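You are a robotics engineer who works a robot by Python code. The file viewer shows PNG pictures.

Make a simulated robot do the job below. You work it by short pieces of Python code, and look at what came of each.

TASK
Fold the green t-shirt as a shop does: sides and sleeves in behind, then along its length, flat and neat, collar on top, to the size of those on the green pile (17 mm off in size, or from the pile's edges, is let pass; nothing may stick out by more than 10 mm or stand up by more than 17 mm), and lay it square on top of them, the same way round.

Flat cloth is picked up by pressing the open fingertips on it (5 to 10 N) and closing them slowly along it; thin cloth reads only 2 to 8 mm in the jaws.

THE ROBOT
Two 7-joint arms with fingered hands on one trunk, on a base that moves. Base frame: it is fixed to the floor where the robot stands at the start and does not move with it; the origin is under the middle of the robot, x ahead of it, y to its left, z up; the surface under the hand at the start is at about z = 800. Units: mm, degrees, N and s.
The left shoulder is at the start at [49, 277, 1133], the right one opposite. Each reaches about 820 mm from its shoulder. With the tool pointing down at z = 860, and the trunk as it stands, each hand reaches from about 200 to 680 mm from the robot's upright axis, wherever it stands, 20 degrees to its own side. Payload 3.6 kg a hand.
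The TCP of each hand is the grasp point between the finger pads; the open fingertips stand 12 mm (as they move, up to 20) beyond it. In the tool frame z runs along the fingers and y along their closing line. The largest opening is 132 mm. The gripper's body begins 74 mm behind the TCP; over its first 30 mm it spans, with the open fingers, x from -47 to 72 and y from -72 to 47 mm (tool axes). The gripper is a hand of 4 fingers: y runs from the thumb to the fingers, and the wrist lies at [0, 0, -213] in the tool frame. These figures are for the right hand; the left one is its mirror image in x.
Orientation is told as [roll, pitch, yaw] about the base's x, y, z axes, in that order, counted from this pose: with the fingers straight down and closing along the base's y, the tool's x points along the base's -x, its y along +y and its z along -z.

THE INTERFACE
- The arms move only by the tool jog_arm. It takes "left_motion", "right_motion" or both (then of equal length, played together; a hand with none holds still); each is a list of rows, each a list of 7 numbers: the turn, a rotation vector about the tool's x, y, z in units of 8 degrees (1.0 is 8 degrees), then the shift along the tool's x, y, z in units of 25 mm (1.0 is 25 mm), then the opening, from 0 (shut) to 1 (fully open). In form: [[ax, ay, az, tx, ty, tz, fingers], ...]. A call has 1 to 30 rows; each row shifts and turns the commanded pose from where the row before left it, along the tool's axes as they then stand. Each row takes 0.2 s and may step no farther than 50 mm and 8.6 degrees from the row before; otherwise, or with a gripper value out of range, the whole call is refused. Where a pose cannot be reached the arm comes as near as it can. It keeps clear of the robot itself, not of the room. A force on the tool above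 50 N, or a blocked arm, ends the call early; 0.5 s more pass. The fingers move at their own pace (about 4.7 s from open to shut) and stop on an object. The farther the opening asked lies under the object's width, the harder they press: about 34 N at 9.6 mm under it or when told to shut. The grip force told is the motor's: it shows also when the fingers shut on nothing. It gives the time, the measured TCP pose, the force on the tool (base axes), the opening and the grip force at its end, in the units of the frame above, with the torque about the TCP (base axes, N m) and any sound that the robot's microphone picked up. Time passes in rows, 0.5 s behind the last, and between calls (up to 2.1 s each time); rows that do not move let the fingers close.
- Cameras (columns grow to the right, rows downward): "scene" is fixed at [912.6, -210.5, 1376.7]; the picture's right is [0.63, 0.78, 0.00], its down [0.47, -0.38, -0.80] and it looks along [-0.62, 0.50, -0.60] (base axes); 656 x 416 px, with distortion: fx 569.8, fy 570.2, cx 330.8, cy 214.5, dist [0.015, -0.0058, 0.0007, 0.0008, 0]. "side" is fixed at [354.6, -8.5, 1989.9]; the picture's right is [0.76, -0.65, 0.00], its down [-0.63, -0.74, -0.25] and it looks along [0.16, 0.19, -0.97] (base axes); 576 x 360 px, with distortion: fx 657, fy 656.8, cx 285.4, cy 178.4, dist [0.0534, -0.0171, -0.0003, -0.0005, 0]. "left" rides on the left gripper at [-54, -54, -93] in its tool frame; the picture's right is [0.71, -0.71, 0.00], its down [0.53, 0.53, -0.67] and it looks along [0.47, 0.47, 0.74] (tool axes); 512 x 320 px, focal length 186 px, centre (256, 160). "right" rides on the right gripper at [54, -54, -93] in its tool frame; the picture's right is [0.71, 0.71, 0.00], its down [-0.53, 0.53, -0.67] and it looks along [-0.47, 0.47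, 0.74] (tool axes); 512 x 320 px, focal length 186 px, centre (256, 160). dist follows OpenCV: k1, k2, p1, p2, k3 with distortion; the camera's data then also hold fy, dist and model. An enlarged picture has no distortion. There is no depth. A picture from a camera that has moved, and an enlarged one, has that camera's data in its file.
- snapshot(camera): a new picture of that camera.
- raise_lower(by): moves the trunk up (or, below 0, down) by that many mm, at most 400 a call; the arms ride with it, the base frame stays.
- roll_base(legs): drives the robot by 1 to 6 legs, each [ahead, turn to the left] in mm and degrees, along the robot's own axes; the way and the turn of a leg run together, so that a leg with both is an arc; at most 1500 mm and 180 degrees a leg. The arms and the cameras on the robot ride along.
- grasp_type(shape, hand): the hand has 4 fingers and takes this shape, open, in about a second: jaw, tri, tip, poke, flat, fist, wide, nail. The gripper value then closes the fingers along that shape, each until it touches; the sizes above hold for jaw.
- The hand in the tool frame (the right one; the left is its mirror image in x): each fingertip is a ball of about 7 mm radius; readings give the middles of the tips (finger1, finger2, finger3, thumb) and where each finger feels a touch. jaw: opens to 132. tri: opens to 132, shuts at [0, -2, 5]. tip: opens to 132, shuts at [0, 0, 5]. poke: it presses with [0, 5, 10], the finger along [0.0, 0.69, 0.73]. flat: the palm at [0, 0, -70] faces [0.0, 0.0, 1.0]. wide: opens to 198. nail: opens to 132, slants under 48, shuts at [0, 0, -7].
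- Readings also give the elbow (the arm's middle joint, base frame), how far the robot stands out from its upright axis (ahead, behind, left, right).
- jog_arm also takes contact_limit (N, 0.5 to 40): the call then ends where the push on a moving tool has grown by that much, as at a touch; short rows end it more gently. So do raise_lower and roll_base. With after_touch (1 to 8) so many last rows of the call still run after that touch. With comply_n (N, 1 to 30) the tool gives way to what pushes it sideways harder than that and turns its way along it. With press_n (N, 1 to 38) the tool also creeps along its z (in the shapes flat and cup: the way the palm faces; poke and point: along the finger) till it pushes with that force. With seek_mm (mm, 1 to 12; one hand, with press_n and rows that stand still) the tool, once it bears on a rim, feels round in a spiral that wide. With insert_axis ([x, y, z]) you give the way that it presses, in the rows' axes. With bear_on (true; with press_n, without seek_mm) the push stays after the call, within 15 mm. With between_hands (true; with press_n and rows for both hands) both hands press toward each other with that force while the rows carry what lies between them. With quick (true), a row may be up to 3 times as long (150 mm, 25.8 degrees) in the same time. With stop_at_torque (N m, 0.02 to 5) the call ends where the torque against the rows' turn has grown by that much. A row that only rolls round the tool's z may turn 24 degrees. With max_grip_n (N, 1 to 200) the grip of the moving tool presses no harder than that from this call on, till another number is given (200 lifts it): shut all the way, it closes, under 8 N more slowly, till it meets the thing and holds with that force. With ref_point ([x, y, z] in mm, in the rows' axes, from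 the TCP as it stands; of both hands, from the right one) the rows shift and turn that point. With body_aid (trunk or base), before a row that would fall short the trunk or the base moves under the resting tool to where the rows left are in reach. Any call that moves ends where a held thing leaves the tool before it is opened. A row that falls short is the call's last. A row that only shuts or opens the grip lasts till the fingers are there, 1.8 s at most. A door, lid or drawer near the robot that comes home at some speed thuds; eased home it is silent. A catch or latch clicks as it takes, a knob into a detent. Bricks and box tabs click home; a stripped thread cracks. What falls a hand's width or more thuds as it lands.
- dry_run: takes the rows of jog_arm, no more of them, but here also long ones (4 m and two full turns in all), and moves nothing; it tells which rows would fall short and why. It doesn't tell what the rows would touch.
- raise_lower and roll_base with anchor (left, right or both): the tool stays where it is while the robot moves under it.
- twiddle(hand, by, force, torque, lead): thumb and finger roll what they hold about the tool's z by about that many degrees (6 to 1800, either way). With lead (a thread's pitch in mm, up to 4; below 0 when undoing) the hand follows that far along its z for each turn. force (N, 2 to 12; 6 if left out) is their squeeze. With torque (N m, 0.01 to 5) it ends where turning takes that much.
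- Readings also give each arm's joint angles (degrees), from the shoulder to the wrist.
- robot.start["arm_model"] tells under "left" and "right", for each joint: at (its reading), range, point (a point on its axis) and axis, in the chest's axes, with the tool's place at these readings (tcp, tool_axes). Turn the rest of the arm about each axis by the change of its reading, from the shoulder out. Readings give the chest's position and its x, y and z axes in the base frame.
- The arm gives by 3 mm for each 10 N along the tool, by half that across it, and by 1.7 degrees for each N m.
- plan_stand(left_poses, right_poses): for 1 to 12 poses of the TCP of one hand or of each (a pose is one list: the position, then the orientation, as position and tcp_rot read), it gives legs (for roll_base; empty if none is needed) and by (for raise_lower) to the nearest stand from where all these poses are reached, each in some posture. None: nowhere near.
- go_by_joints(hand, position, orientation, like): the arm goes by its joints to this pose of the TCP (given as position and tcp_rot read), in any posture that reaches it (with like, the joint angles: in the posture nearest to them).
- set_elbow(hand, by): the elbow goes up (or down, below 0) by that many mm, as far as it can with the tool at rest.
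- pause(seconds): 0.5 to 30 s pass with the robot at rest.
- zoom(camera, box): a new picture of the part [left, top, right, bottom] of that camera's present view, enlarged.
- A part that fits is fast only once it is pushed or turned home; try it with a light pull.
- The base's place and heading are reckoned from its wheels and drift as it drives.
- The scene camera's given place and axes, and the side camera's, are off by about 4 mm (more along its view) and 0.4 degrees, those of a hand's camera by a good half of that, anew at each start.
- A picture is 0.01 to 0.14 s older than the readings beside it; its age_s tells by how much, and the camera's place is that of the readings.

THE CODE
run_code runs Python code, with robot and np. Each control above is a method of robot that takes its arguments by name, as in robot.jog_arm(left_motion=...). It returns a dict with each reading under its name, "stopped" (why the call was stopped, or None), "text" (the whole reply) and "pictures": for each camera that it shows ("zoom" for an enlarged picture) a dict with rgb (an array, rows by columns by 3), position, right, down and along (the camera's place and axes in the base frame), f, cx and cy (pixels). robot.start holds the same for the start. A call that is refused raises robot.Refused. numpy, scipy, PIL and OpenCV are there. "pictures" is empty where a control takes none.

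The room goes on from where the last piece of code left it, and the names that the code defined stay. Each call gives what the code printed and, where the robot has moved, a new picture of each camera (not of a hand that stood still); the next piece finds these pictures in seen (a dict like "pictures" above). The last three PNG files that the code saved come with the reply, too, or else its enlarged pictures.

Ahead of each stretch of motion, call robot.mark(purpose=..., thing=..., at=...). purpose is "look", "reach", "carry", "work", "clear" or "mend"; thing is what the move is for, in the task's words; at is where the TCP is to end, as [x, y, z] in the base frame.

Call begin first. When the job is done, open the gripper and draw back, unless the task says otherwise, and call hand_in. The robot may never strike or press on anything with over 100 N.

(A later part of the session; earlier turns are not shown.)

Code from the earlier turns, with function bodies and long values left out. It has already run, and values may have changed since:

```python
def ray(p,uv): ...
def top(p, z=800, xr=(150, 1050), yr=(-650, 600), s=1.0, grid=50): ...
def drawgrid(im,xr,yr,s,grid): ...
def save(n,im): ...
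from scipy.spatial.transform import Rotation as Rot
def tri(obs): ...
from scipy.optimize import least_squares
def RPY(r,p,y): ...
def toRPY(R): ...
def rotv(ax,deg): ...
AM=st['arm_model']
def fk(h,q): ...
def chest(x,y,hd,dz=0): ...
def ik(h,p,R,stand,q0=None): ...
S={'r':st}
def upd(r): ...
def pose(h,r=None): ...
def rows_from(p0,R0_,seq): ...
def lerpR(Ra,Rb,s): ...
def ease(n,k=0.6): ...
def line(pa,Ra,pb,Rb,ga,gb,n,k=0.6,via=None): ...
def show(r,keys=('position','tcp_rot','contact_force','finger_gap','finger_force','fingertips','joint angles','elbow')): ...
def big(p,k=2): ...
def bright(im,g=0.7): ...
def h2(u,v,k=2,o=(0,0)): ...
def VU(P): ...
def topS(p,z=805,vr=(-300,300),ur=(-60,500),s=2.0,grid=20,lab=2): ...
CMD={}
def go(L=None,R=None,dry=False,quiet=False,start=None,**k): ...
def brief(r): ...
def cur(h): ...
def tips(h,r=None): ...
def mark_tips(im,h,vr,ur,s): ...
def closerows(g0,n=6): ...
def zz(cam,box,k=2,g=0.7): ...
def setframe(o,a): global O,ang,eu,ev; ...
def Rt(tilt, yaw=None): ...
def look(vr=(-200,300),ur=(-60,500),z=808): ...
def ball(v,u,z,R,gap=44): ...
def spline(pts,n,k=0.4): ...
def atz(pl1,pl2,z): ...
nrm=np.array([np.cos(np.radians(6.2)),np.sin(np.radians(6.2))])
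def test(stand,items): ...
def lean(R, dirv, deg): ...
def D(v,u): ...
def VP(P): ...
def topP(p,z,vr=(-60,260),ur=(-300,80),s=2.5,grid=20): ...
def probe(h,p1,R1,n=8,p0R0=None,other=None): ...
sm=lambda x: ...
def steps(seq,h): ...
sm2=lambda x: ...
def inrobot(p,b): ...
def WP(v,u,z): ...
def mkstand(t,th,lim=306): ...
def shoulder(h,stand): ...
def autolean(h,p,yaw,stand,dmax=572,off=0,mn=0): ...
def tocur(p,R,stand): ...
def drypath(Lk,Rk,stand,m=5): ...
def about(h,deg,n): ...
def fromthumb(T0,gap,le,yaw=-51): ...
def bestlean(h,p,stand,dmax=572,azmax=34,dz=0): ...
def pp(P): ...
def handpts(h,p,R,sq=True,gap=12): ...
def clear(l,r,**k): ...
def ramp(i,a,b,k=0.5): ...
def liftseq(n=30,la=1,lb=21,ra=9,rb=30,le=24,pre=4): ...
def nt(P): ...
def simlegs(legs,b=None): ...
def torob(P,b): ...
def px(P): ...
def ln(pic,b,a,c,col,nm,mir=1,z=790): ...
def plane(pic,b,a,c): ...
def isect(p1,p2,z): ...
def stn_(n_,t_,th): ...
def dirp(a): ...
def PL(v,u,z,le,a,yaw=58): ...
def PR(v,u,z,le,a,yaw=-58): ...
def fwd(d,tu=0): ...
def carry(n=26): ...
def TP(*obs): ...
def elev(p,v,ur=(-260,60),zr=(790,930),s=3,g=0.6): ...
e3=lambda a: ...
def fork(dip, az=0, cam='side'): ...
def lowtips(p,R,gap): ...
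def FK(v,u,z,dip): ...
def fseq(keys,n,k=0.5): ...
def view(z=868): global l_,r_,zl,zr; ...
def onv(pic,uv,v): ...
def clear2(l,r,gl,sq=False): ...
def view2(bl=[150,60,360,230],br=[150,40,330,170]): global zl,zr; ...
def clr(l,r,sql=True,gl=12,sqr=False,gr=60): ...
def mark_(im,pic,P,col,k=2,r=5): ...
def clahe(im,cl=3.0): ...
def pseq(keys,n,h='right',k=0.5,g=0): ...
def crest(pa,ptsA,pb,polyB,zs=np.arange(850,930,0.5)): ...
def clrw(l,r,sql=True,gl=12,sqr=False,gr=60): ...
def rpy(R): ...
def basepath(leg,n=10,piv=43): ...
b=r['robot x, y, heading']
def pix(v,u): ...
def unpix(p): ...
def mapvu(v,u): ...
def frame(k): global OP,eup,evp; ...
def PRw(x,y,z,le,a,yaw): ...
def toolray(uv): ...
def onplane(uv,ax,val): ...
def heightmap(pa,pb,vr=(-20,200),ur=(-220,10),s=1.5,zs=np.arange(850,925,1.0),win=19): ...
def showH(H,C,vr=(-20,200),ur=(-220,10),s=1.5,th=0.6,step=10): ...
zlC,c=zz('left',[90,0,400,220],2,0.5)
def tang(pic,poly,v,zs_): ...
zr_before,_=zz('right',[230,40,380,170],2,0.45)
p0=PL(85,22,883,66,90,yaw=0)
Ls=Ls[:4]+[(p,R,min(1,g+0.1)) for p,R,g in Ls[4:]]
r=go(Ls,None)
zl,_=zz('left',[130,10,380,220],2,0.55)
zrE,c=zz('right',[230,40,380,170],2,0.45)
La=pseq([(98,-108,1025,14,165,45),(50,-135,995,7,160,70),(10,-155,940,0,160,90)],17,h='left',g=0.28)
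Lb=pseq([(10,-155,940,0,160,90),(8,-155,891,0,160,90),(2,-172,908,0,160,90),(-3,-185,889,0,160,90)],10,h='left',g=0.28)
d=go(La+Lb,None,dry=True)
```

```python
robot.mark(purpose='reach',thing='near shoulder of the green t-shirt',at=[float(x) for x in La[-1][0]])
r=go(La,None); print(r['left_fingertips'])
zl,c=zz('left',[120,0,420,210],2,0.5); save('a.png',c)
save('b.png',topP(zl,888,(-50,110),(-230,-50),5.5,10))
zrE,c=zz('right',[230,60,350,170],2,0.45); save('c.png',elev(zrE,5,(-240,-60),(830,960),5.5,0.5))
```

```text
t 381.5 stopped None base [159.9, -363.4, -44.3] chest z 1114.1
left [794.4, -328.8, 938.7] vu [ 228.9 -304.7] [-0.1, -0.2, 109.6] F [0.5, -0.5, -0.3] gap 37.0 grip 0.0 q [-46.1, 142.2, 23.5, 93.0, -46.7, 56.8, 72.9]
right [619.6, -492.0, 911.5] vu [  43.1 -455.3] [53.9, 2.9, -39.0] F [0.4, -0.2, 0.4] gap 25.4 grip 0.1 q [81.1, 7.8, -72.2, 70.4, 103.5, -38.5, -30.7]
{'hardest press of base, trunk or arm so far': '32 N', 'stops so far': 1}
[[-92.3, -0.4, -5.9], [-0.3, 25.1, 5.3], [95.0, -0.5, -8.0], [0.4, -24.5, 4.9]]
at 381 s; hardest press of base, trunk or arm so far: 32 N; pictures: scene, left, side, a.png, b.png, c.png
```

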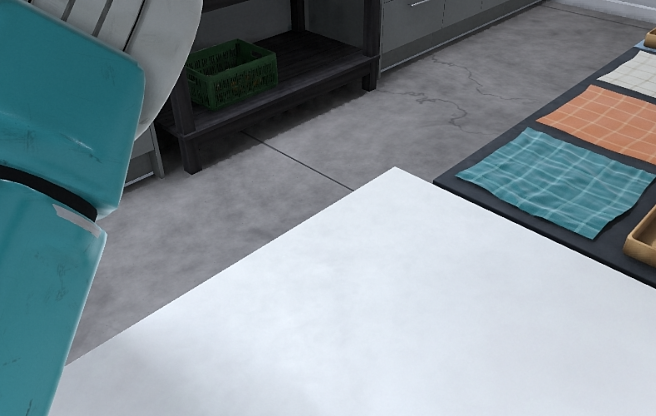

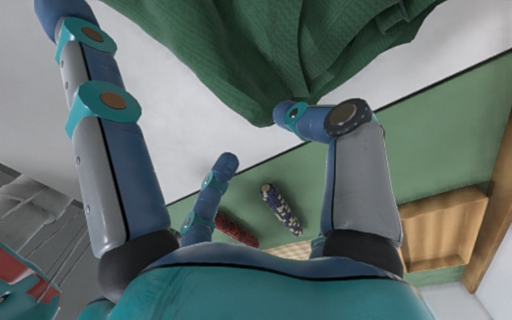

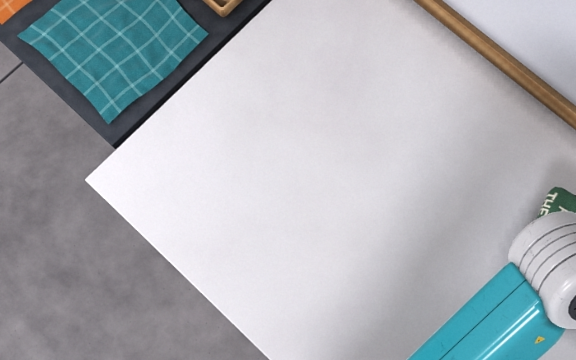

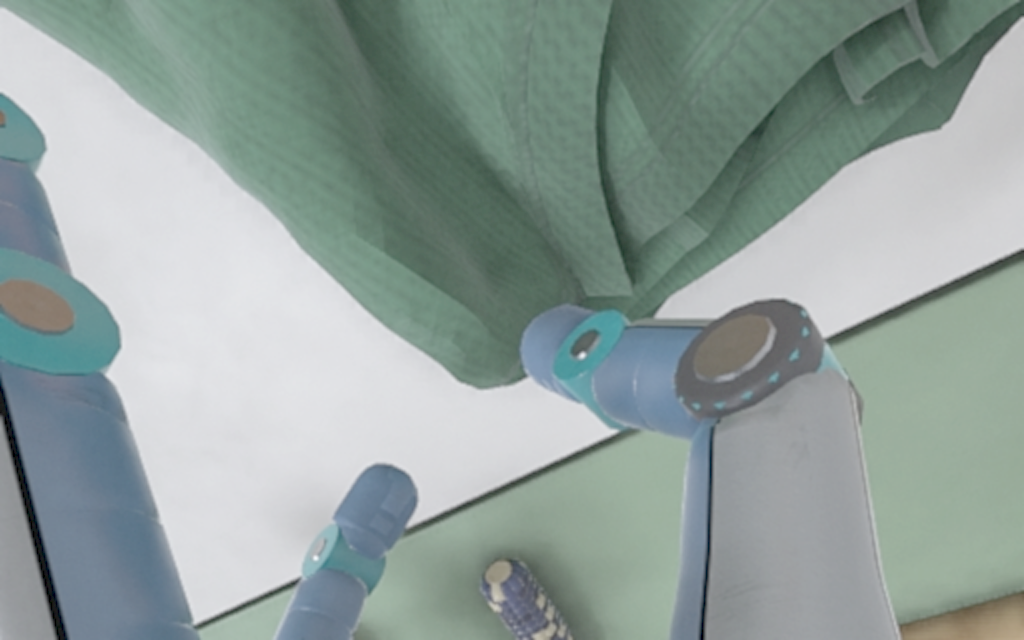

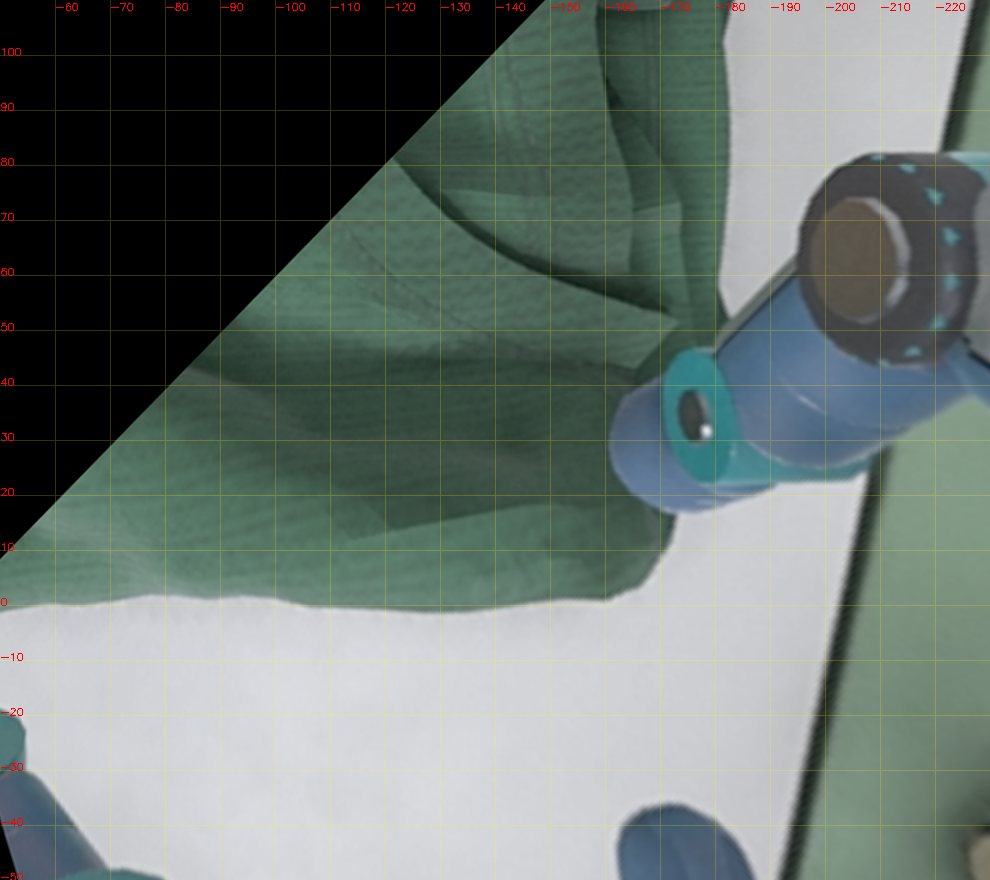

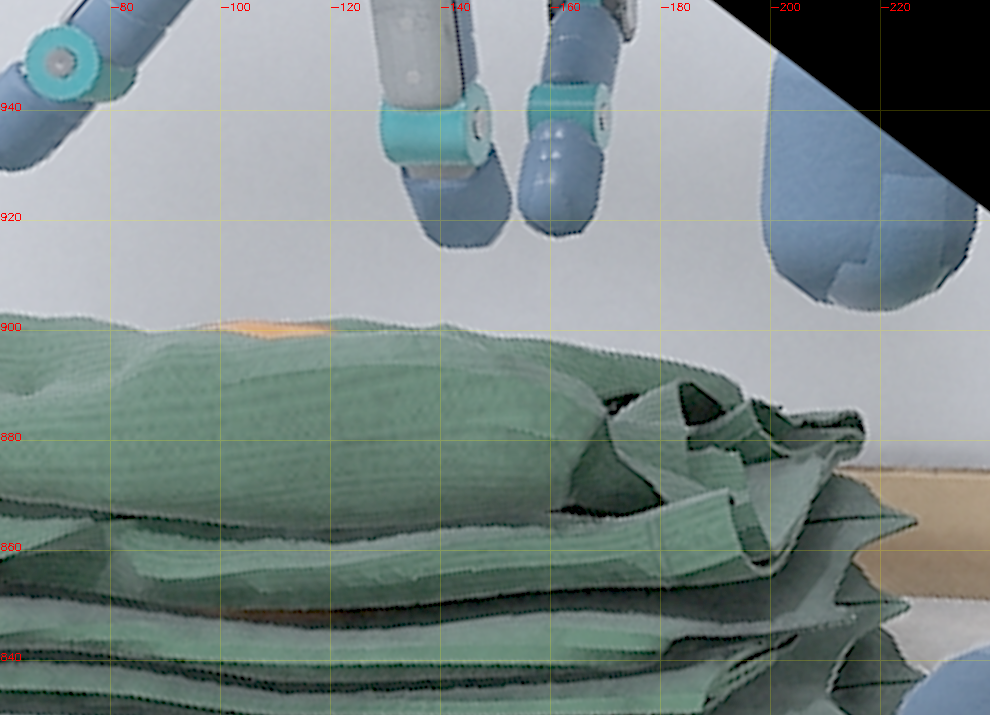

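```python
CMD['left']=CMD['right']=None
pl,Rl=pose('left'); G=PL(9,-152,893,0,160,yaw=90)
Ls=line(pl,Rl,*G,0.19,0.19,8)+[(G[0],G[1],0.08),(G[0],G[1],0.0),(G[0],G[1],0.0)]
d=go(Ls,None,dry=True); assert 'every row is in reach' in d['text']
robot.mark(purpose='reach',thing='near shoulder of the green t-shirt',at=[float(x) for x in G[0]])
r=go(Ls,None,max_grip_n=12); print(r['left_fingertips'])
zl,c=zz('left',[120,0,420,210],2,0.5); save('a.png',c)
zrE,c=zz('right',[230,40,380,170],2,0.45); save('c.png',elev(zrE,0,(-250,30),(800,930),3.6,0.5))
```

```text
every row is in reach
left fingertips at the last pose, as now bent (base frame): [[761.0, -240.0, 899.0], [768.0, -335.0, 888.0], [823.0, -416.0, 902.0], [816.0, -318.0, 888.0]]
t 385.0 stopped None base [159.9, -363.4, -44.3] chest z 1114.7
left [792.0, -326.1, 892.9] vu [ 226.7 -301.9] [0.3, -0.1, 109.2] F [0.4, -0.6, -0.2] gap 10.1 grip 11.5 q [-54.9, 142.0, 27.5, 93.4, -49.7, 51.2, 73.9]
right [619.7, -492.1, 911.5] vu [  43.2 -455.5] [53.9, 2.9, -39.0] F [0.4, -0.2, 0.3] gap 25.4 grip 0.1 q [81.0, 7.7, -72.3, 70.3, 103.6, -38.5, -30.8]
{'left_mean force': [0.24, -0.51, -0.22], 'right_mean force': [0.35, -0.22, 0.36], 'hardest press of base, trunk or arm so far': '32 N', 'stops so far': 1}
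[[-82.2, 0.2, 1.0], [-0.4, 6.8, 2.5], [84.5, 0.4, 0.0], [-0.6, -7.3, 2.9]]
at 385 s; hardest press of base, trunk or arm so far: 32 N; pictures: scene, left, side, a.png, c.png
```

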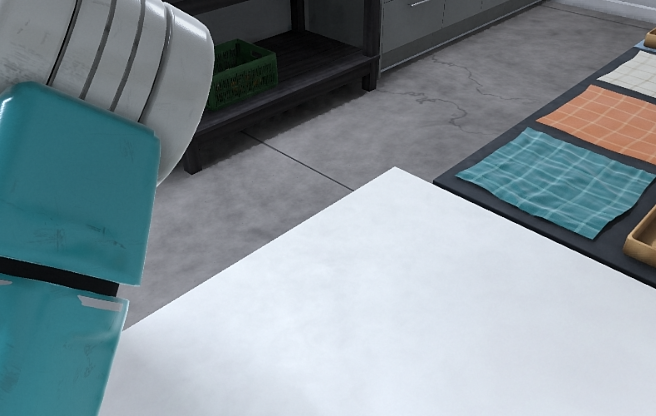

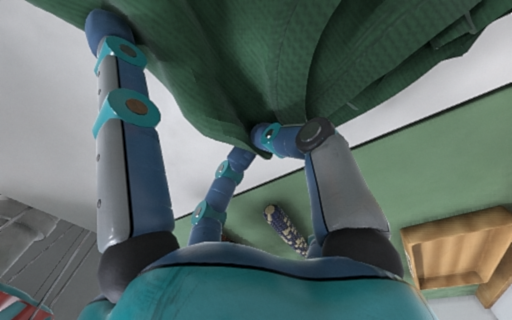

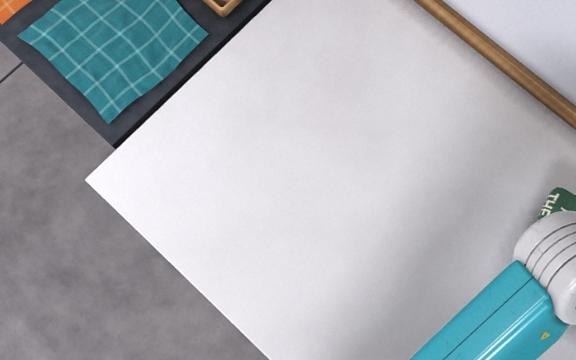

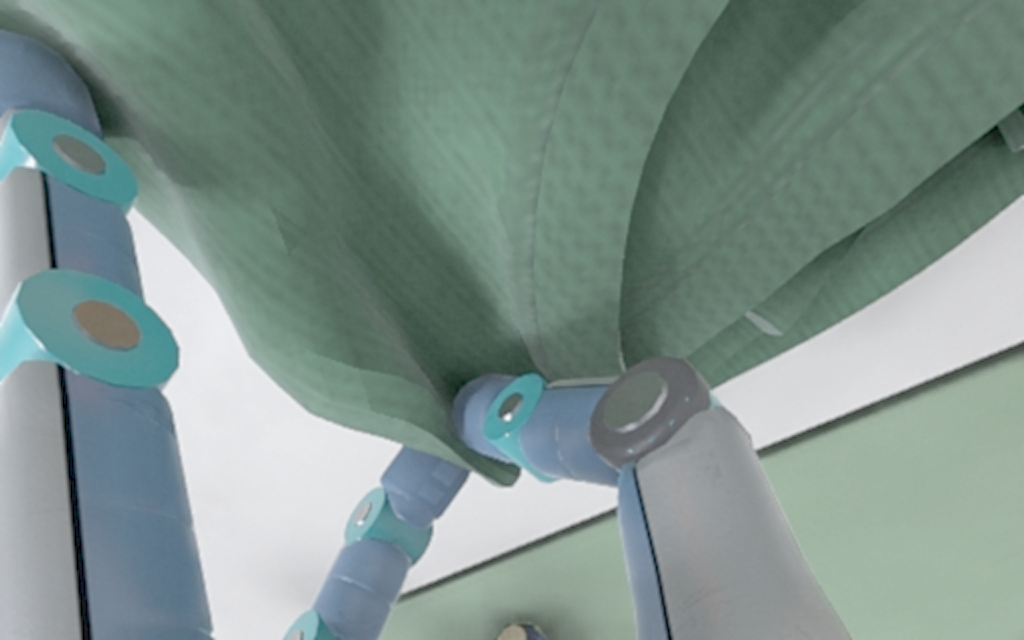

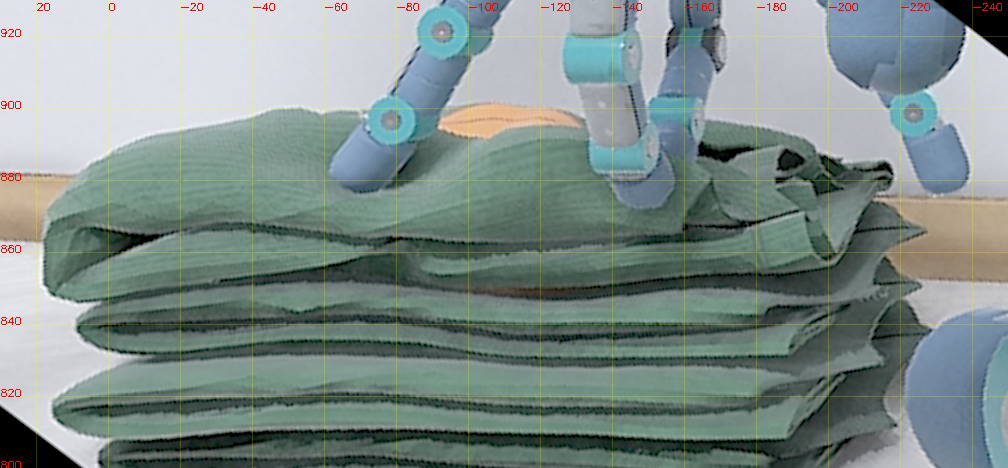

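```python
Ls=pseq([(9,-152,893,0,160,90),(8,-156,914,0,160,90),(4,-175,916,0,160,90),(2,-182,894,0,160,90)],13,h='left')
d=go(Ls,None,dry=True); assert 'every row is in reach' in d['text']
robot.mark(purpose='work',thing='near shoulder of the green t-shirt, drawn out over the hem',at=[float(x) for x in Ls[-1][0]])
zr_mid=zrE
r=go(Ls,None); print(r['left_fingertips'])
zl,c=zz('left',[120,0,460,210],2,0.5); save('a.png',c)
zrE,c=zz('right',[230,40,380,170],2,0.45); save('c.png',np.vstack([elev(zr_mid,0,(-250,30),(800,930),3.6,0.5),elev(zrE,0,(-250,30),(800,930),3.6,0.5)]))
save('b.png',topP(zl,880,(-50,150),(-240,-70),5,10))
```

```text
every row is in reach
left fingertips at the last pose, as now bent (base frame): [[768.0, -280.0, 893.0], [788.0, -360.0, 892.0], [822.0, -434.0, 893.0], [802.0, -355.0, 892.0]]
t 388.1 stopped None base [159.9, -363.4, -44.3] chest z 1114.7
left [795.1, -357.2, 894.4] vu [ 227.6 -333.1] [0.3, -0.1, 109.2] F [0.3, -0.2, -0.1] gap 10.1 grip 12.1 q [-57.6, 147.2, 29.9, 89.0, -45.8, 51.6, 73.7]
right [619.8, -492.1, 911.5] vu [  43.3 -455.5] [53.9, 2.9, -39.0] F [0.4, -0.2, 0.4] gap 25.4 grip 0.1 q [81.0, 7.7, -72.3, 70.3, 103.5, -38.5, -30.8]
{'hardest press of base, trunk or arm so far': '32 N', 'stops so far': 1}
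[[-84.9, -0.2, 0.2], [-0.4, 6.8, 2.5], [76.1, -0.2, 4.1], [-0.6, -7.3, 2.9]]
at 388 s; hardest press of base, trunk or arm so far: 32 N; pictures: scene, left, side, a.png, c.png, b.png
```

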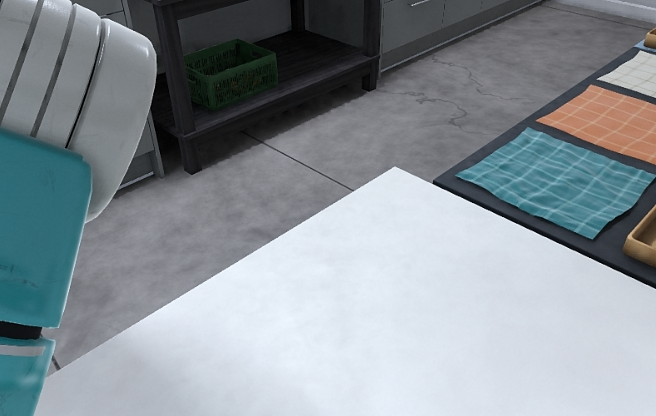

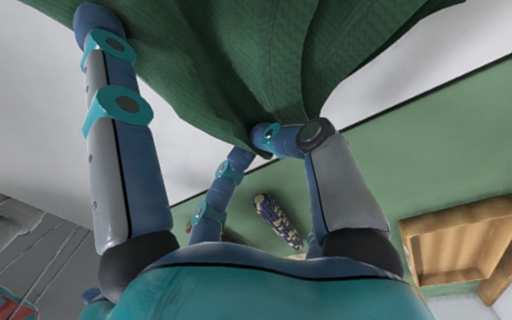

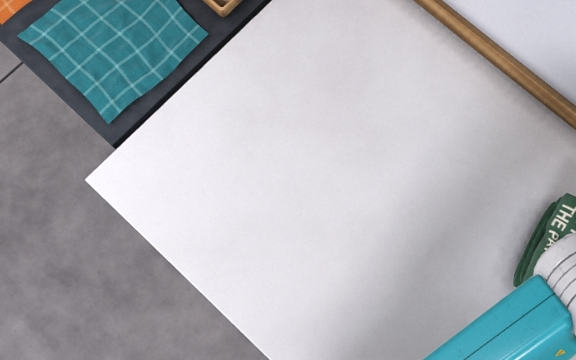

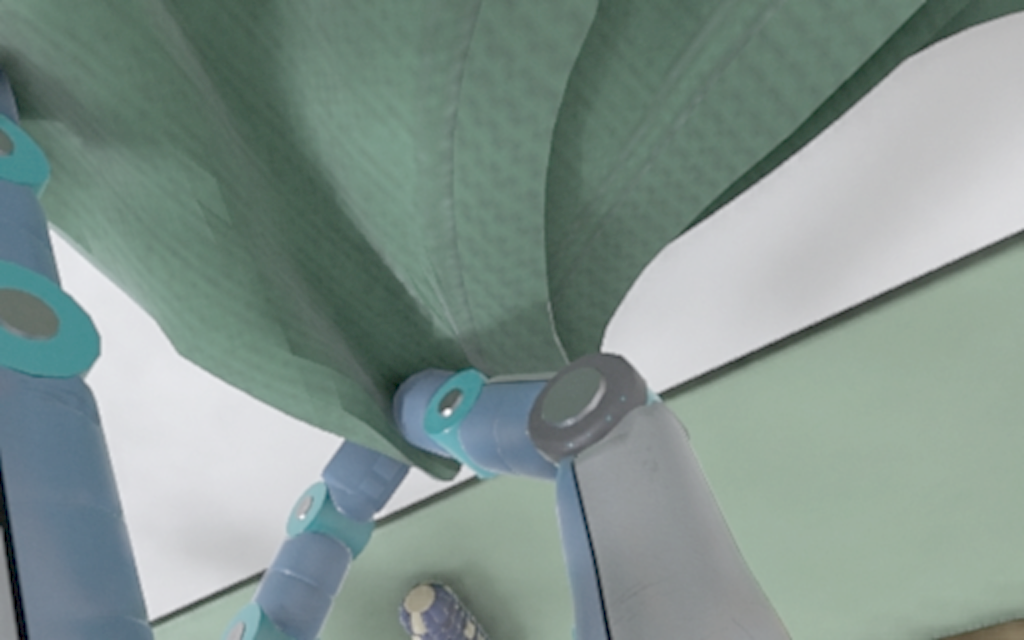

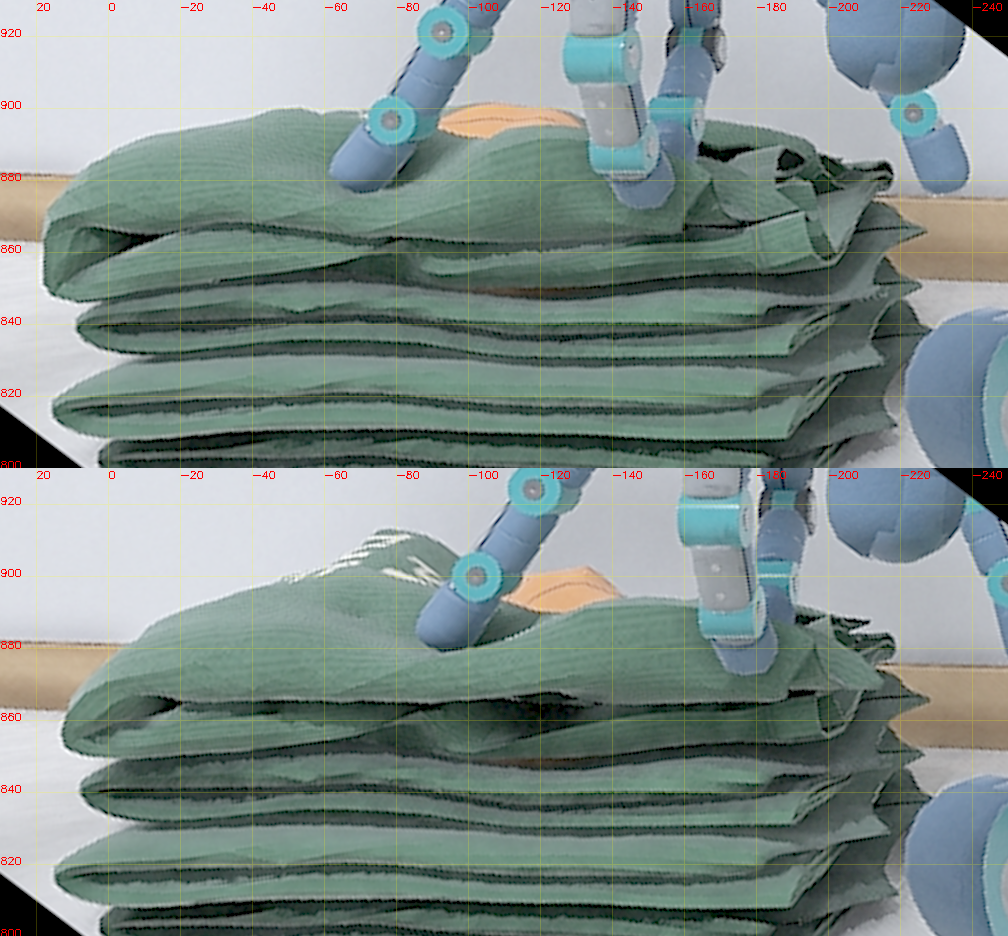

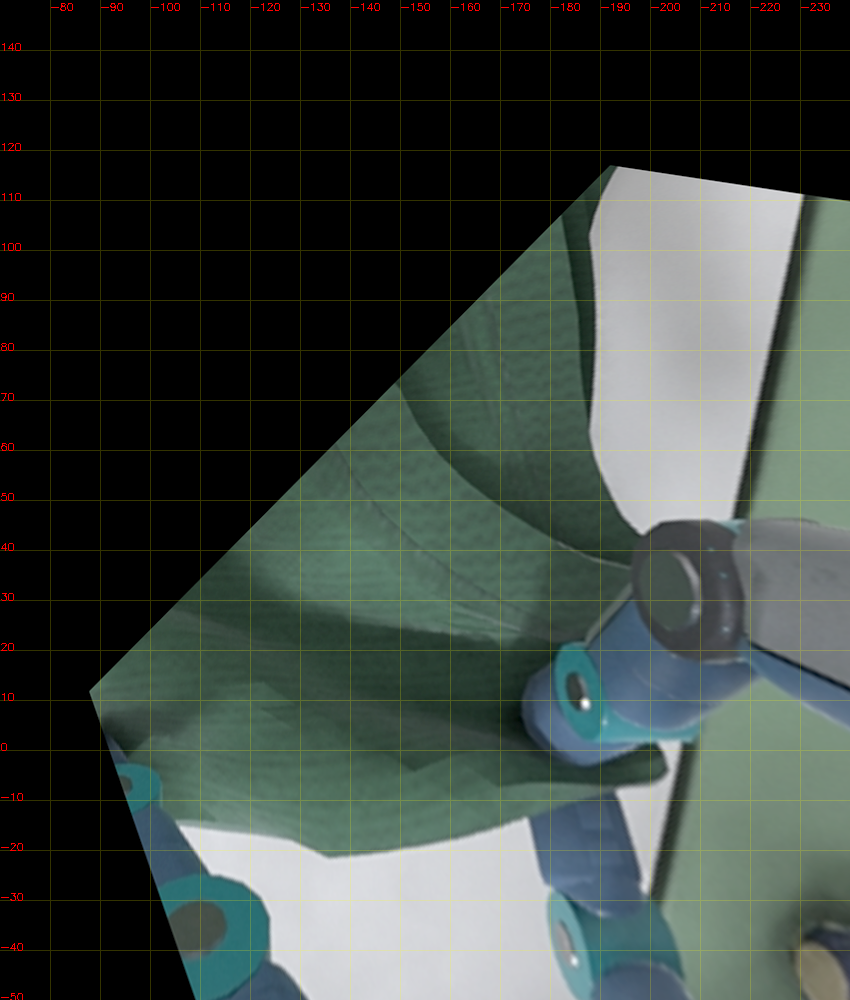

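```python
CMD['left']=CMD['right']=None
p0=PL(2,-183,891,0,160,yaw=90); p1=PL(2,-183,895,0,160,yaw=90)
Ls=[(p0[0],p0[1],0.0),(p0[0],p0[1],0.15),(p0[0],p0[1],0.18),(p1[0],p1[1],0.2)]+pseq([(2,-183,895,0,160,90,0.2),(8,-181,935,0,160,90,0.3),(80,-168,965,0,160,90,0.36),(152,-152,950,0,160,90,0.36)],18,h='left')
print(steps(Ls,'left'))
ext=pseq([(152,-152,950,0,160,90),(155,-152,885,0,160,90),(165,-185,905,2,160,90)],4,h='left',g=0.3)
d=go(Ls+ext,None,dry=True); assert 'every row is in reach' in d['text']
robot.mark(purpose='reach',thing='far shoulder of the green t-shirt',at=[float(x) for x in Ls[-1][0]])
r=go(Ls,None); print(r['left_fingertips'])
zlC,c=zz('left',[110,0,420,210],2,0.5); save('a.png',c)
save('b.png',topP(zlC,885,(60,210),(-230,-50),5.5,10))
zrE,c=zz('right',[230,40,380,170],2,0.45); save('c.png',np.vstack([elev(zrE,0,(-250,30),(800,930),3.6,0.5),elev(zrE,155,(-230,50),(820,950),3.6,0.5)]))
print(VP(zlC['position']),zlC['position'])
```

```text
(np.float64(0.4), np.float64(16.5))
left hand would fall short: row 20, 21, 22, 23, 24, 25, 26 (row 20: joint 1, 2 at its end (1 is at the shoulder); short by 5.0 mm and 0.0 degrees; another posture of the arm reaches the last pose; with body_aid the robot looks for a place from which the rows are in reach)
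left fingertips at the last pose, as now bent (base frame): [[922.0, -227.0, 905.0], [944.0, -309.0, 903.0], [976.0, -379.0, 903.0], [957.0, -305.0, 903.0]]
Traceback (most recent call last):
  File "code215", line 6, in <module>
    d=go(Ls+ext,None,dry=True); assert 'every row is in reach' in d['text']
                                       ^^^^^^^^^^^^^^^^^^^^^^^^^^^^^^^^^^^^
AssertionError
at 388 s; hardest press of base, trunk or arm so far: 32 N; pictures: scene, side
```

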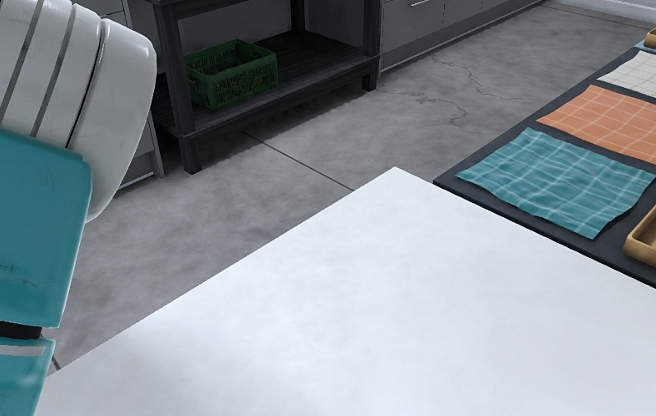

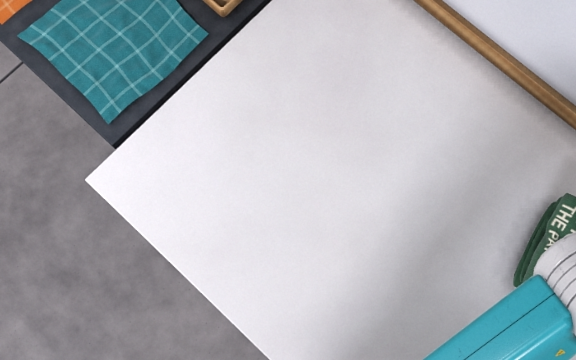

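```python
c_,Rc=chest(*b)
def fkw(q): p,R,pts=fk('left',q); return Rc@p+c_,Rc@R,[Rc@x+c_ for x in pts]
qn=np.array(S['r']['left_joint angles']); print(fkw(qn)[0].round(),fkw(qn)[2][3].round())
PU=PL(60,-165,985,0,160,yaw=90); PF=PL(152,-152,960,0,160,yaw=90)
def ik1(P,q1,q0):
    rg=np.array(AM['left']['range'])
    def f(x):
        p,R,_=fkw(np.r_[q1,x]); return np.r_[p-P[0],300*Rot.from_matrix(R@P[1].T).as_rotvec()]
    s=least_squares(f,q0[1:]); q=np.r_[q1,s.x]; return q,np.linalg.norm(s.fun),bool(((q>=rg[:,0])&(q<=rg[:,1])).all())
for P in (PU,PF):
    q=qn.copy(); print('pose',VP(P[0]))
    for q1 in range(-60,111,15):
        q,e,ok=ik1(P,q1,q); print(q.round(),round(e,1),ok,fkw(q)[2][3].round())
qa,_,_=ik1(PU,-45,qn); qb,e,_=ik('left',*PF,b,q0=[81,92,-90,67,-71,82,54]); print(qb.round(),e)
for s in np.linspace(0,1,9):
    p,R,pts=fkw((1-s)*qa+s*qb); print(VP(p)[0],round(p[2]),nt(p),round(np.degrees(np.arccos(-R[2,2]))))
```

```text
[ 797. -356.  899.] [ 642. -174. 1275.]
pose [[  60. -165.]]
[-60. 137.  47.  77. -54.  73.  69.] 0.0 True [ 643. -126. 1265.]
[-45. 152.  12.  77. -27.  62.  54.] 0.0 False [ 618. -183. 1312.]
[-30. 151.  -0.  92. -27.  53.  55.] 41.9 False [ 588. -159. 1347.]
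[-15. 135.  -0. 102. -48.  57.  69.] 78.9 True [ 586.  -69. 1323.]
[  0. 112.  -0. 106. -70.  72.  79.] 94.0 True [6.060e+02 1.000e+00 1.233e+03]
[ 15.  89.  -0. 104. -88.  93.  82.] 81.8 True [ 637.   -2. 1122.]
[  30.   71.   -0.   97. -104.  113.   81.] 46.3 True [ 666.  -67. 1050.]
[  45.   69.  -12.   86. -106.  118.   79.] 0.0 False [ 688. -115. 1072.]
[ 60.  84. -46.  87. -86.  98.  81.] 0.0 True [ 682.  -87. 1154.]
[ 75.  89. -68.  87. -79.  91.  80.] 0.0 True [ 677.  -87. 1190.]
[ 90.  90. -89.  87. -74.  85.  78.] 0.0 True [ 672.  -91. 1217.]
[ 105.   89. -109.   87.  -69.   79.   76.] 0.0 True [ 667.  -99. 1243.]
pose [[ 152. -152.]]
[-60. 158.  -0.  56.  -3.  64.  32.] 15.3 False [ 641. -220. 1268.]
[-45. 151.  -0.  74. -17.  55.  40.] 53.0 False [ 620. -176. 1310.]
[-30. 140.  -0.  87. -37.  53.  52.] 89.7 True [ 604. -105. 1318.]
[-15. 122.  -0.  94. -59.  60.  63.] 113.1 True [ 602.  -26. 1272.]
[  0. 102.  -0.  95. -79.  74.  69.] 114.5 True [ 615.   14. 1182.]
[ 15.  84.  -0.  91. -96.  92.  69.] 94.0 True [ 639.   -7. 1097.]
[  30.   71.   -0.   81. -112.  107.   64.] 57.5 True [ 666.  -68. 1049.]
[  45.   61.   -0.   66. -127.  117.   55.] 13.2 False [ 688. -139. 1048.]
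[ 60.  77. -44.  61. -95.  99.  60.] 0.0 True [ 693. -116. 1132.]
[ 75.  82. -73.  62. -80.  89.  60.] 0.0 True [ 690. -116. 1174.]
[ 90.  83. -99.  62. -68.  81.  58.] 0.0 True [ 686. -124. 1206.]
[ 105.   80. -126.   62.  -54.   74.   53.] 0.0 True [ 681. -143. 1237.]
[ 85.  83. -90.  62. -72.  84.  59.] 0.00046467853903393326
code217:16: RuntimeWarning: invalid value encountered in arccos
  p,R,pts=fkw((1-s)*qa+s*qb); print(VP(p)[0],round(p[2]),nt(p),round(np.degrees(np.arccos(-R[2,2]))))
Traceback (most recent call last):
  File "code217", line 16, in <module>
    p,R,pts=fkw((1-s)*qa+s*qb); print(VP(p)[0],round(p[2]),nt(p),round(np.degrees(np.arccos(-R[2,2]))))
                                                                 ~~~~~^^^^^^^^^^^^^^^^^^^^^^^^^^^^^^^^
ValueError: cannot convert float NaN to integer
at 388 s; hardest press of base, trunk or arm so far: 32 N; pictures: none, as the robot has not moved
```

```python
PU=PL(8,-178,975,0,160,yaw=90); PF=PL(152,-152,985,0,160,yaw=90)
qa,e,ok=ik1(PU,-55,qn); print(qa.round(),e,ok)
for q1 in (60,75,90):
    qb,e,ok=ik1(PF,q1,np.array([81,82,-75,62,-78,88,60.])); print(qb.round(),round(e,1),ok)
    for s in np.linspace(0,1,9):
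        p,R,pts=fkw((1-s)*qa+s*qb); P,rad=handpts('left',p,R,sq=False,gap=48)
        print('  ',VP(p)[0],round(p[2]),'lean',round(np.degrees(np.arccos(np.clip(-R[2,2],-1,1)))),'low',round((P[:,2]-rad).min()),'maxn',round((P[:,:2]@nrm[:2]+rad).max()),'elbow',pts[3].round())
```

```text
[-55. 138.  44.  88. -55.  69.  78.] 2.867939927265795e-13 True
[  60.   76.  -36.   60. -100.  105.   59.] 0.0 True
   [   8. -178.] 975 lean 0 low 964 maxn 835 elbow [ 637. -129. 1277.]
   [  82.5 -130.6] 1035 lean 8 low 1021 maxn 889 elbow [ 620.  -81. 1285.]
   [134.9 -74.4] 1068 lean 12 low 1053 maxn 922 elbow [ 608.  -38. 1274.]
   [168.5 -26.2] 1071 lean 13 low 1056 maxn 941 elbow [ 604.   -7. 1246.]
   [187.   -0.3] 1049 lean 12 low 1034 maxn 954 elbow [ 611.    7. 1210.]
   [192.8  -4. ] 1017 lean 9 low 1003 maxn 964 elbow [ 628.    2. 1172.]
   [187.9 -36.1] 987 lean 7 low 976 maxn 971 elbow [ 651.  -24. 1142.]
   [173.7 -89. ] 974 lean 4 low 963 maxn 974 elbow [ 675.  -67. 1127.]
   [ 152. -152.] 985 lean 0 low 974 maxn 970 elbow [ 695. -123. 1130.]
[ 75.  82. -68.  61. -82.  94.  60.] 0.0 True
   [   8. -178.] 975 lean 0 low 964 maxn 835 elbow [ 637. -129. 1277.]
   [  83.3 -127.2] 1031 lean 7 low 1017 maxn 889 elbow [ 618.  -83. 1289.]
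   [134.8 -69.5] 1059 lean 11 low 1044 maxn 921 elbow [ 605.  -41. 1281.]
   [166.1 -23.2] 1056 lean 11 low 1041 maxn 939 elbow [ 601.  -10. 1256.]
   [181.4  -2.2] 1030 lean 10 low 1015 maxn 950 elbow [ 609.    4. 1222.]
   [184.1 -11.6] 996 lean 9 low 983 maxn 958 elbow [ 627.   -2. 1190.]
   [177.5 -46.9] 971 lean 8 low 958 maxn 965 elbow [ 650.  -27. 1168.]
   [165.4 -97.6] 965 lean 5 low 952 maxn 969 elbow [ 673.  -67. 1162.]
   [ 152. -152.] 985 lean 0 low 974 maxn 970 elbow [ 690. -117. 1176.]
[ 90.  83. -94.  61. -71.  86.  58.] 0.0 True
   [   8. -178.] 975 lean 0 low 964 maxn 835 elbow [ 637. -129. 1277.]
   [  86.3 -122. ] 1029 lean 7 low 1015 maxn 891 elbow [ 616.  -81. 1291.]
   [138.  -60.6] 1052 lean 10 low 1038 maxn 922 elbow [ 602.  -38. 1283.]
   [166.9 -14.9] 1041 lean 11 low 1025 maxn 937 elbow [ 599.   -7. 1256.]
   [178.1   0.4] 1008 lean 10 low 992 maxn 947 elbow [ 609.    5. 1223.]
   [176.4 -16.7] 971 lean 10 low 957 maxn 953 elbow [ 628.   -5. 1193.]
   [167.1 -57.1] 949 lean 10 low 934 maxn 959 elbow [ 653.  -34. 1177.]
   [ 156.9 -106.5] 951 lean 7 low 937 maxn 964 elbow [ 674.  -76. 1182.]
   [ 152. -152.] 985 lean 0 low 974 maxn 970 elbow [ 685. -123. 1208.]
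at 388 s; hardest press of base, trunk or arm so far: 32 N; pictures: none, as the robot has not moved
```

```python
CMD['left']=CMD['right']=None
Ls=[(p0[0],p0[1],0.0),(p0[0],p0[1],0.15),(p0[0],p0[1],0.18),(p1[0],p1[1],0.2)]+pseq([(2,-183,895,0,160,90,0.2),(4,-181,935,0,160,90,0.3),(12,-176,980,0,160,90,0.36)],9,h='left')
d=go(Ls,None,dry=True); assert 'every row is in reach' in d['text']
robot.mark(purpose='clear',thing='near shoulder of the green t-shirt',at=[float(x) for x in Ls[-1][0]])
r=go(Ls,None,quiet=True); print(r['stopped'],r['left_joint angles'],r['left_finger_gap'])
PF=PL(152,-152,978,0,160,yaw=90)
robot.mark(purpose='reach',thing='far shoulder of the green t-shirt',at=[float(x) for x in PF[0]])
r=upd(robot.go_by_joints(hand='left',position=[float(x) for x in PF[0]],orientation=[float(x) for x in rpy(PF[1])],like=[66,78,-49,60,-92,100,59])); brief(r)
CMD['left']=None
zlC,c=zz('left',[110,0,420,210],2,0.5); save('a.png',c)
save('b.png',topP(zlC,885,(40,210),(-230,-30),5,10))
zrE,c=zz('right',[230,40,380,170],2,0.45); save('c.png',np.vstack([elev(zrE,0,(-250,30),(800,930),3.6,0.5),elev(zrE,155,(-230,50),(820,950),3.6,0.5)]))
print(VP(zlC['position']),zlC['position'])
```

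```text
every row is in reach
left fingertips at the last pose, as now bent (base frame): [[774.0, -269.0, 980.0], [796.0, -351.0, 977.0], [828.0, -420.0, 977.0], [809.0, -346.0, 977.0]]
None [-45.3, 142.5, 29.2, 87.9, -46.4, 64.7, 73.3] 46.8
t 395.7 stopped None base [159.9, -363.4, -44.3] chest z 1114.3
left [927.8, -280.1, 977.8] vu [ 365.3 -265.5] [-0.1, -0.1, 109.6] F [-0.1, -0.8, -0.6] gap 46.8 grip 0.1 q [64.7, 78.9, -48.2, 60.3, -92.4, 99.7, 59.9]
right [619.7, -492.1, 911.5] vu [  43.2 -455.5] [53.9, 2.9, -39.0] F [0.6, -0.4, 0.5] gap 25.4 grip 0.1 q [81.1, 7.8, -72.3, 70.4, 103.7, -38.5, -30.7]
{'hardest press of base, trunk or arm so far': '32 N', 'stops so far': 1}
[[206.  -97.7]] [ 961.  -211.6 1070.8]
at 396 s; hardest press of base, trunk or arm so far: 32 N; pictures: scene, left, side, a.png, b.png, c.png
```

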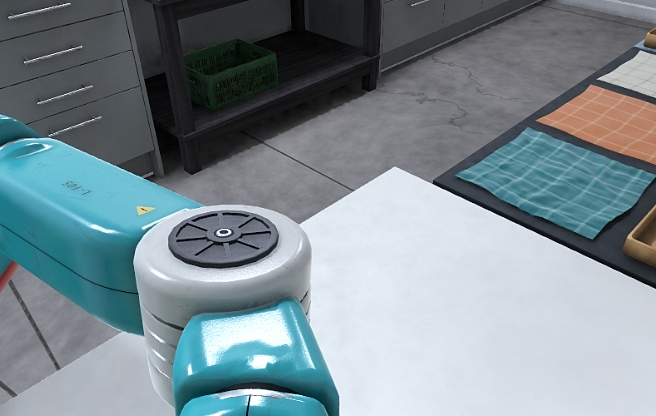

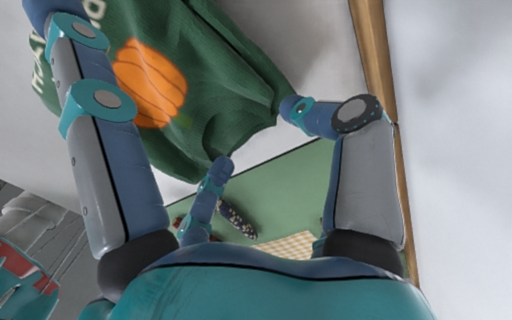

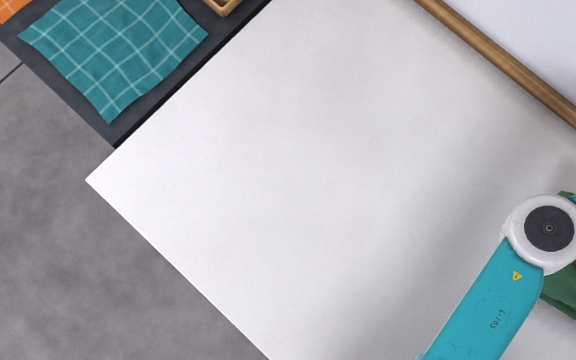

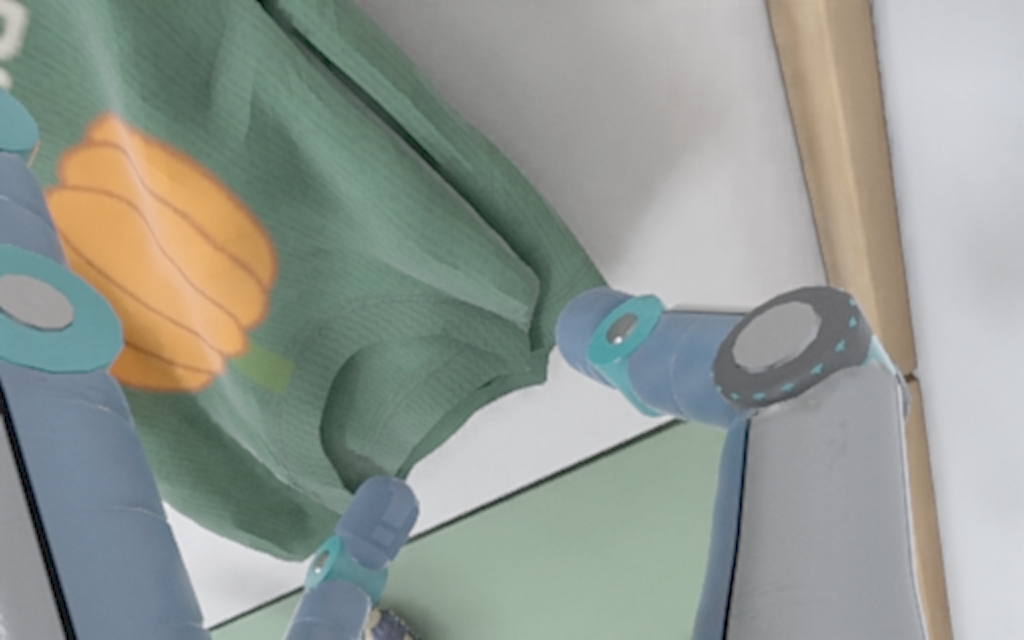

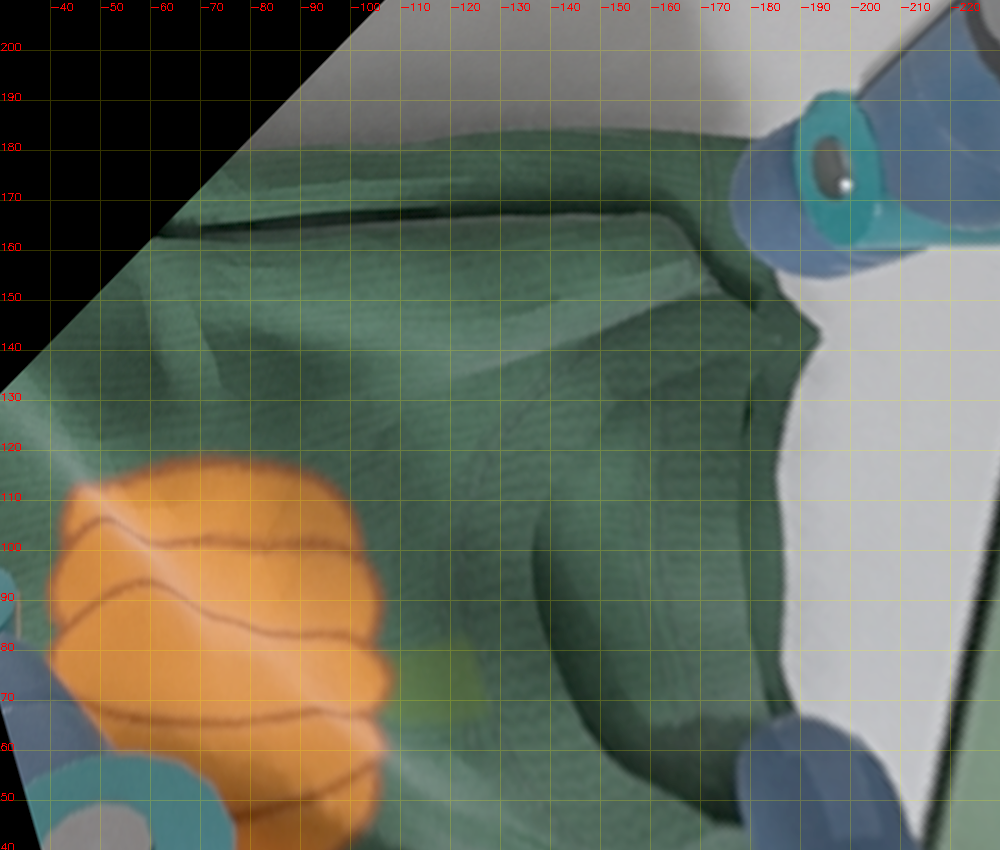

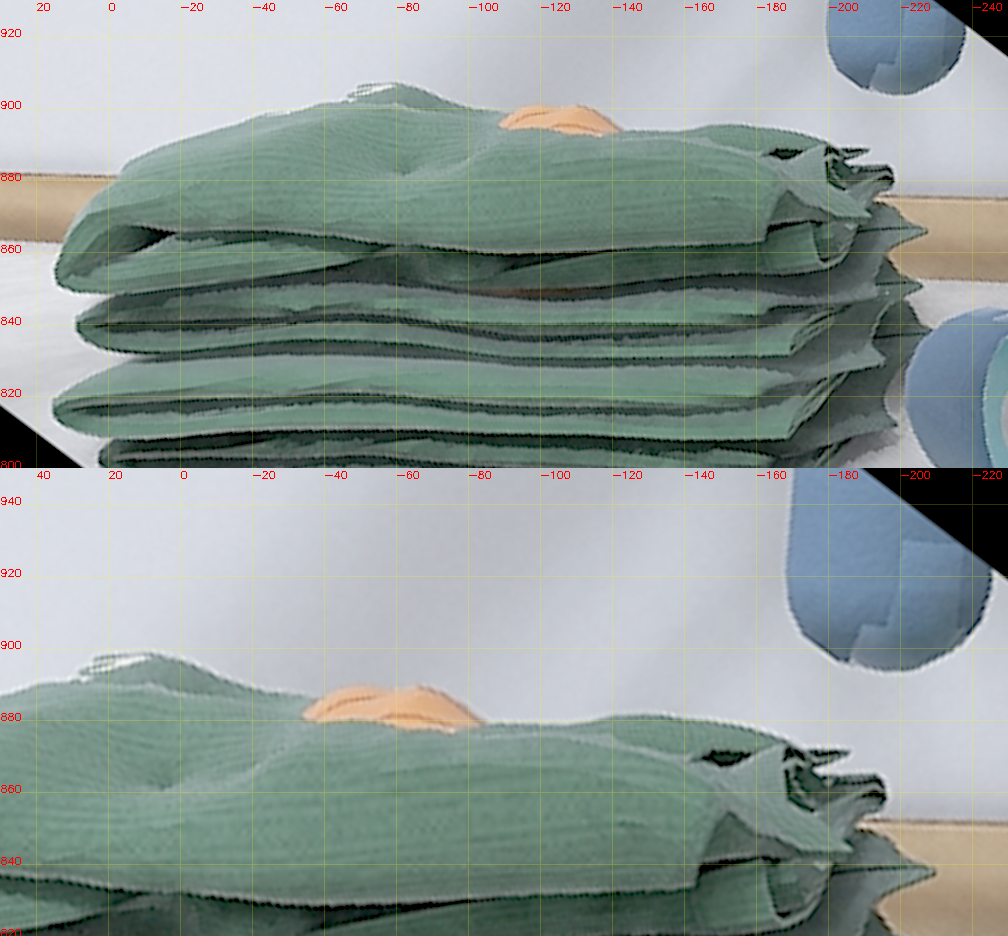

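```python
CMD['left']=CMD['right']=None
pl,Rl=pose('left'); G=PL(158,-147,884,0,160,yaw=90)
Ls=line(pl,Rl,*G,0.19,0.19,12)+[(G[0],G[1],0.08),(G[0],G[1],0.0),(G[0],G[1],0.0)]
ext=pseq([(158,-147,884,0,160,90),(160,-152,908,0,160,90),(168,-182,890,3,160,90)],4,h='left',g=0.0)
d=go(Ls+ext,None,dry=True); assert 'every row is in reach' in d['text']
robot.mark(purpose='reach',thing='far shoulder of the green t-shirt',at=[float(x) for x in G[0]])
r=go(Ls,None,max_grip_n=12); print(r['left_fingertips'])
zl,c=zz('left',[130,20,390,200],2,0.5); save('a.png',c)
zrE,c=zz('right',[230,40,380,170],2,0.45); save('c.png',elev(zrE,155,(-230,50),(820,950),3.6,0.5))
```

```text
every row is in reach
left fingertips at the last pose, as now bent (base frame): [[920.0, -216.0, 895.0], [924.0, -314.0, 884.0], [983.0, -395.0, 901.0], [980.0, -294.0, 887.0]]
t 399.8 stopped None base [159.9, -363.4, -44.3] chest z 1114.3
left [931.1, -274.3, 884.3] vu [ 369.  -259.9] [-0.1, 0.0, 109.7] F [0.5, -0.6, -0.2] gap 11.5 grip 12.2 q [54.8, 76.2, -49.3, 60.4, -92.4, 88.5, 59.4]
right [619.7, -492.1, 911.5] vu [  43.2 -455.5] [53.9, 2.9, -39.0] F [0.7, -0.2, 0.6] gap 25.4 grip 0.1 q [81.1, 7.8, -72.3, 70.4, 103.7, -38.5, -30.7]
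{'left_mean force': [0.21, -0.45, -0.21], 'right_mean force': [0.54, -0.24, 0.46], 'hardest press of base, trunk or arm so far': '32 N', 'stops so far': 1}
[[-84.7, -0.4, 0.2], [0.6, 5.4, 1.8], [84.4, -0.1, 0.3], [0.7, -7.0, 3.2]]
at 400 s; hardest press of base, trunk or arm so far: 32 N; pictures: scene, left, side, a.png, c.png
```

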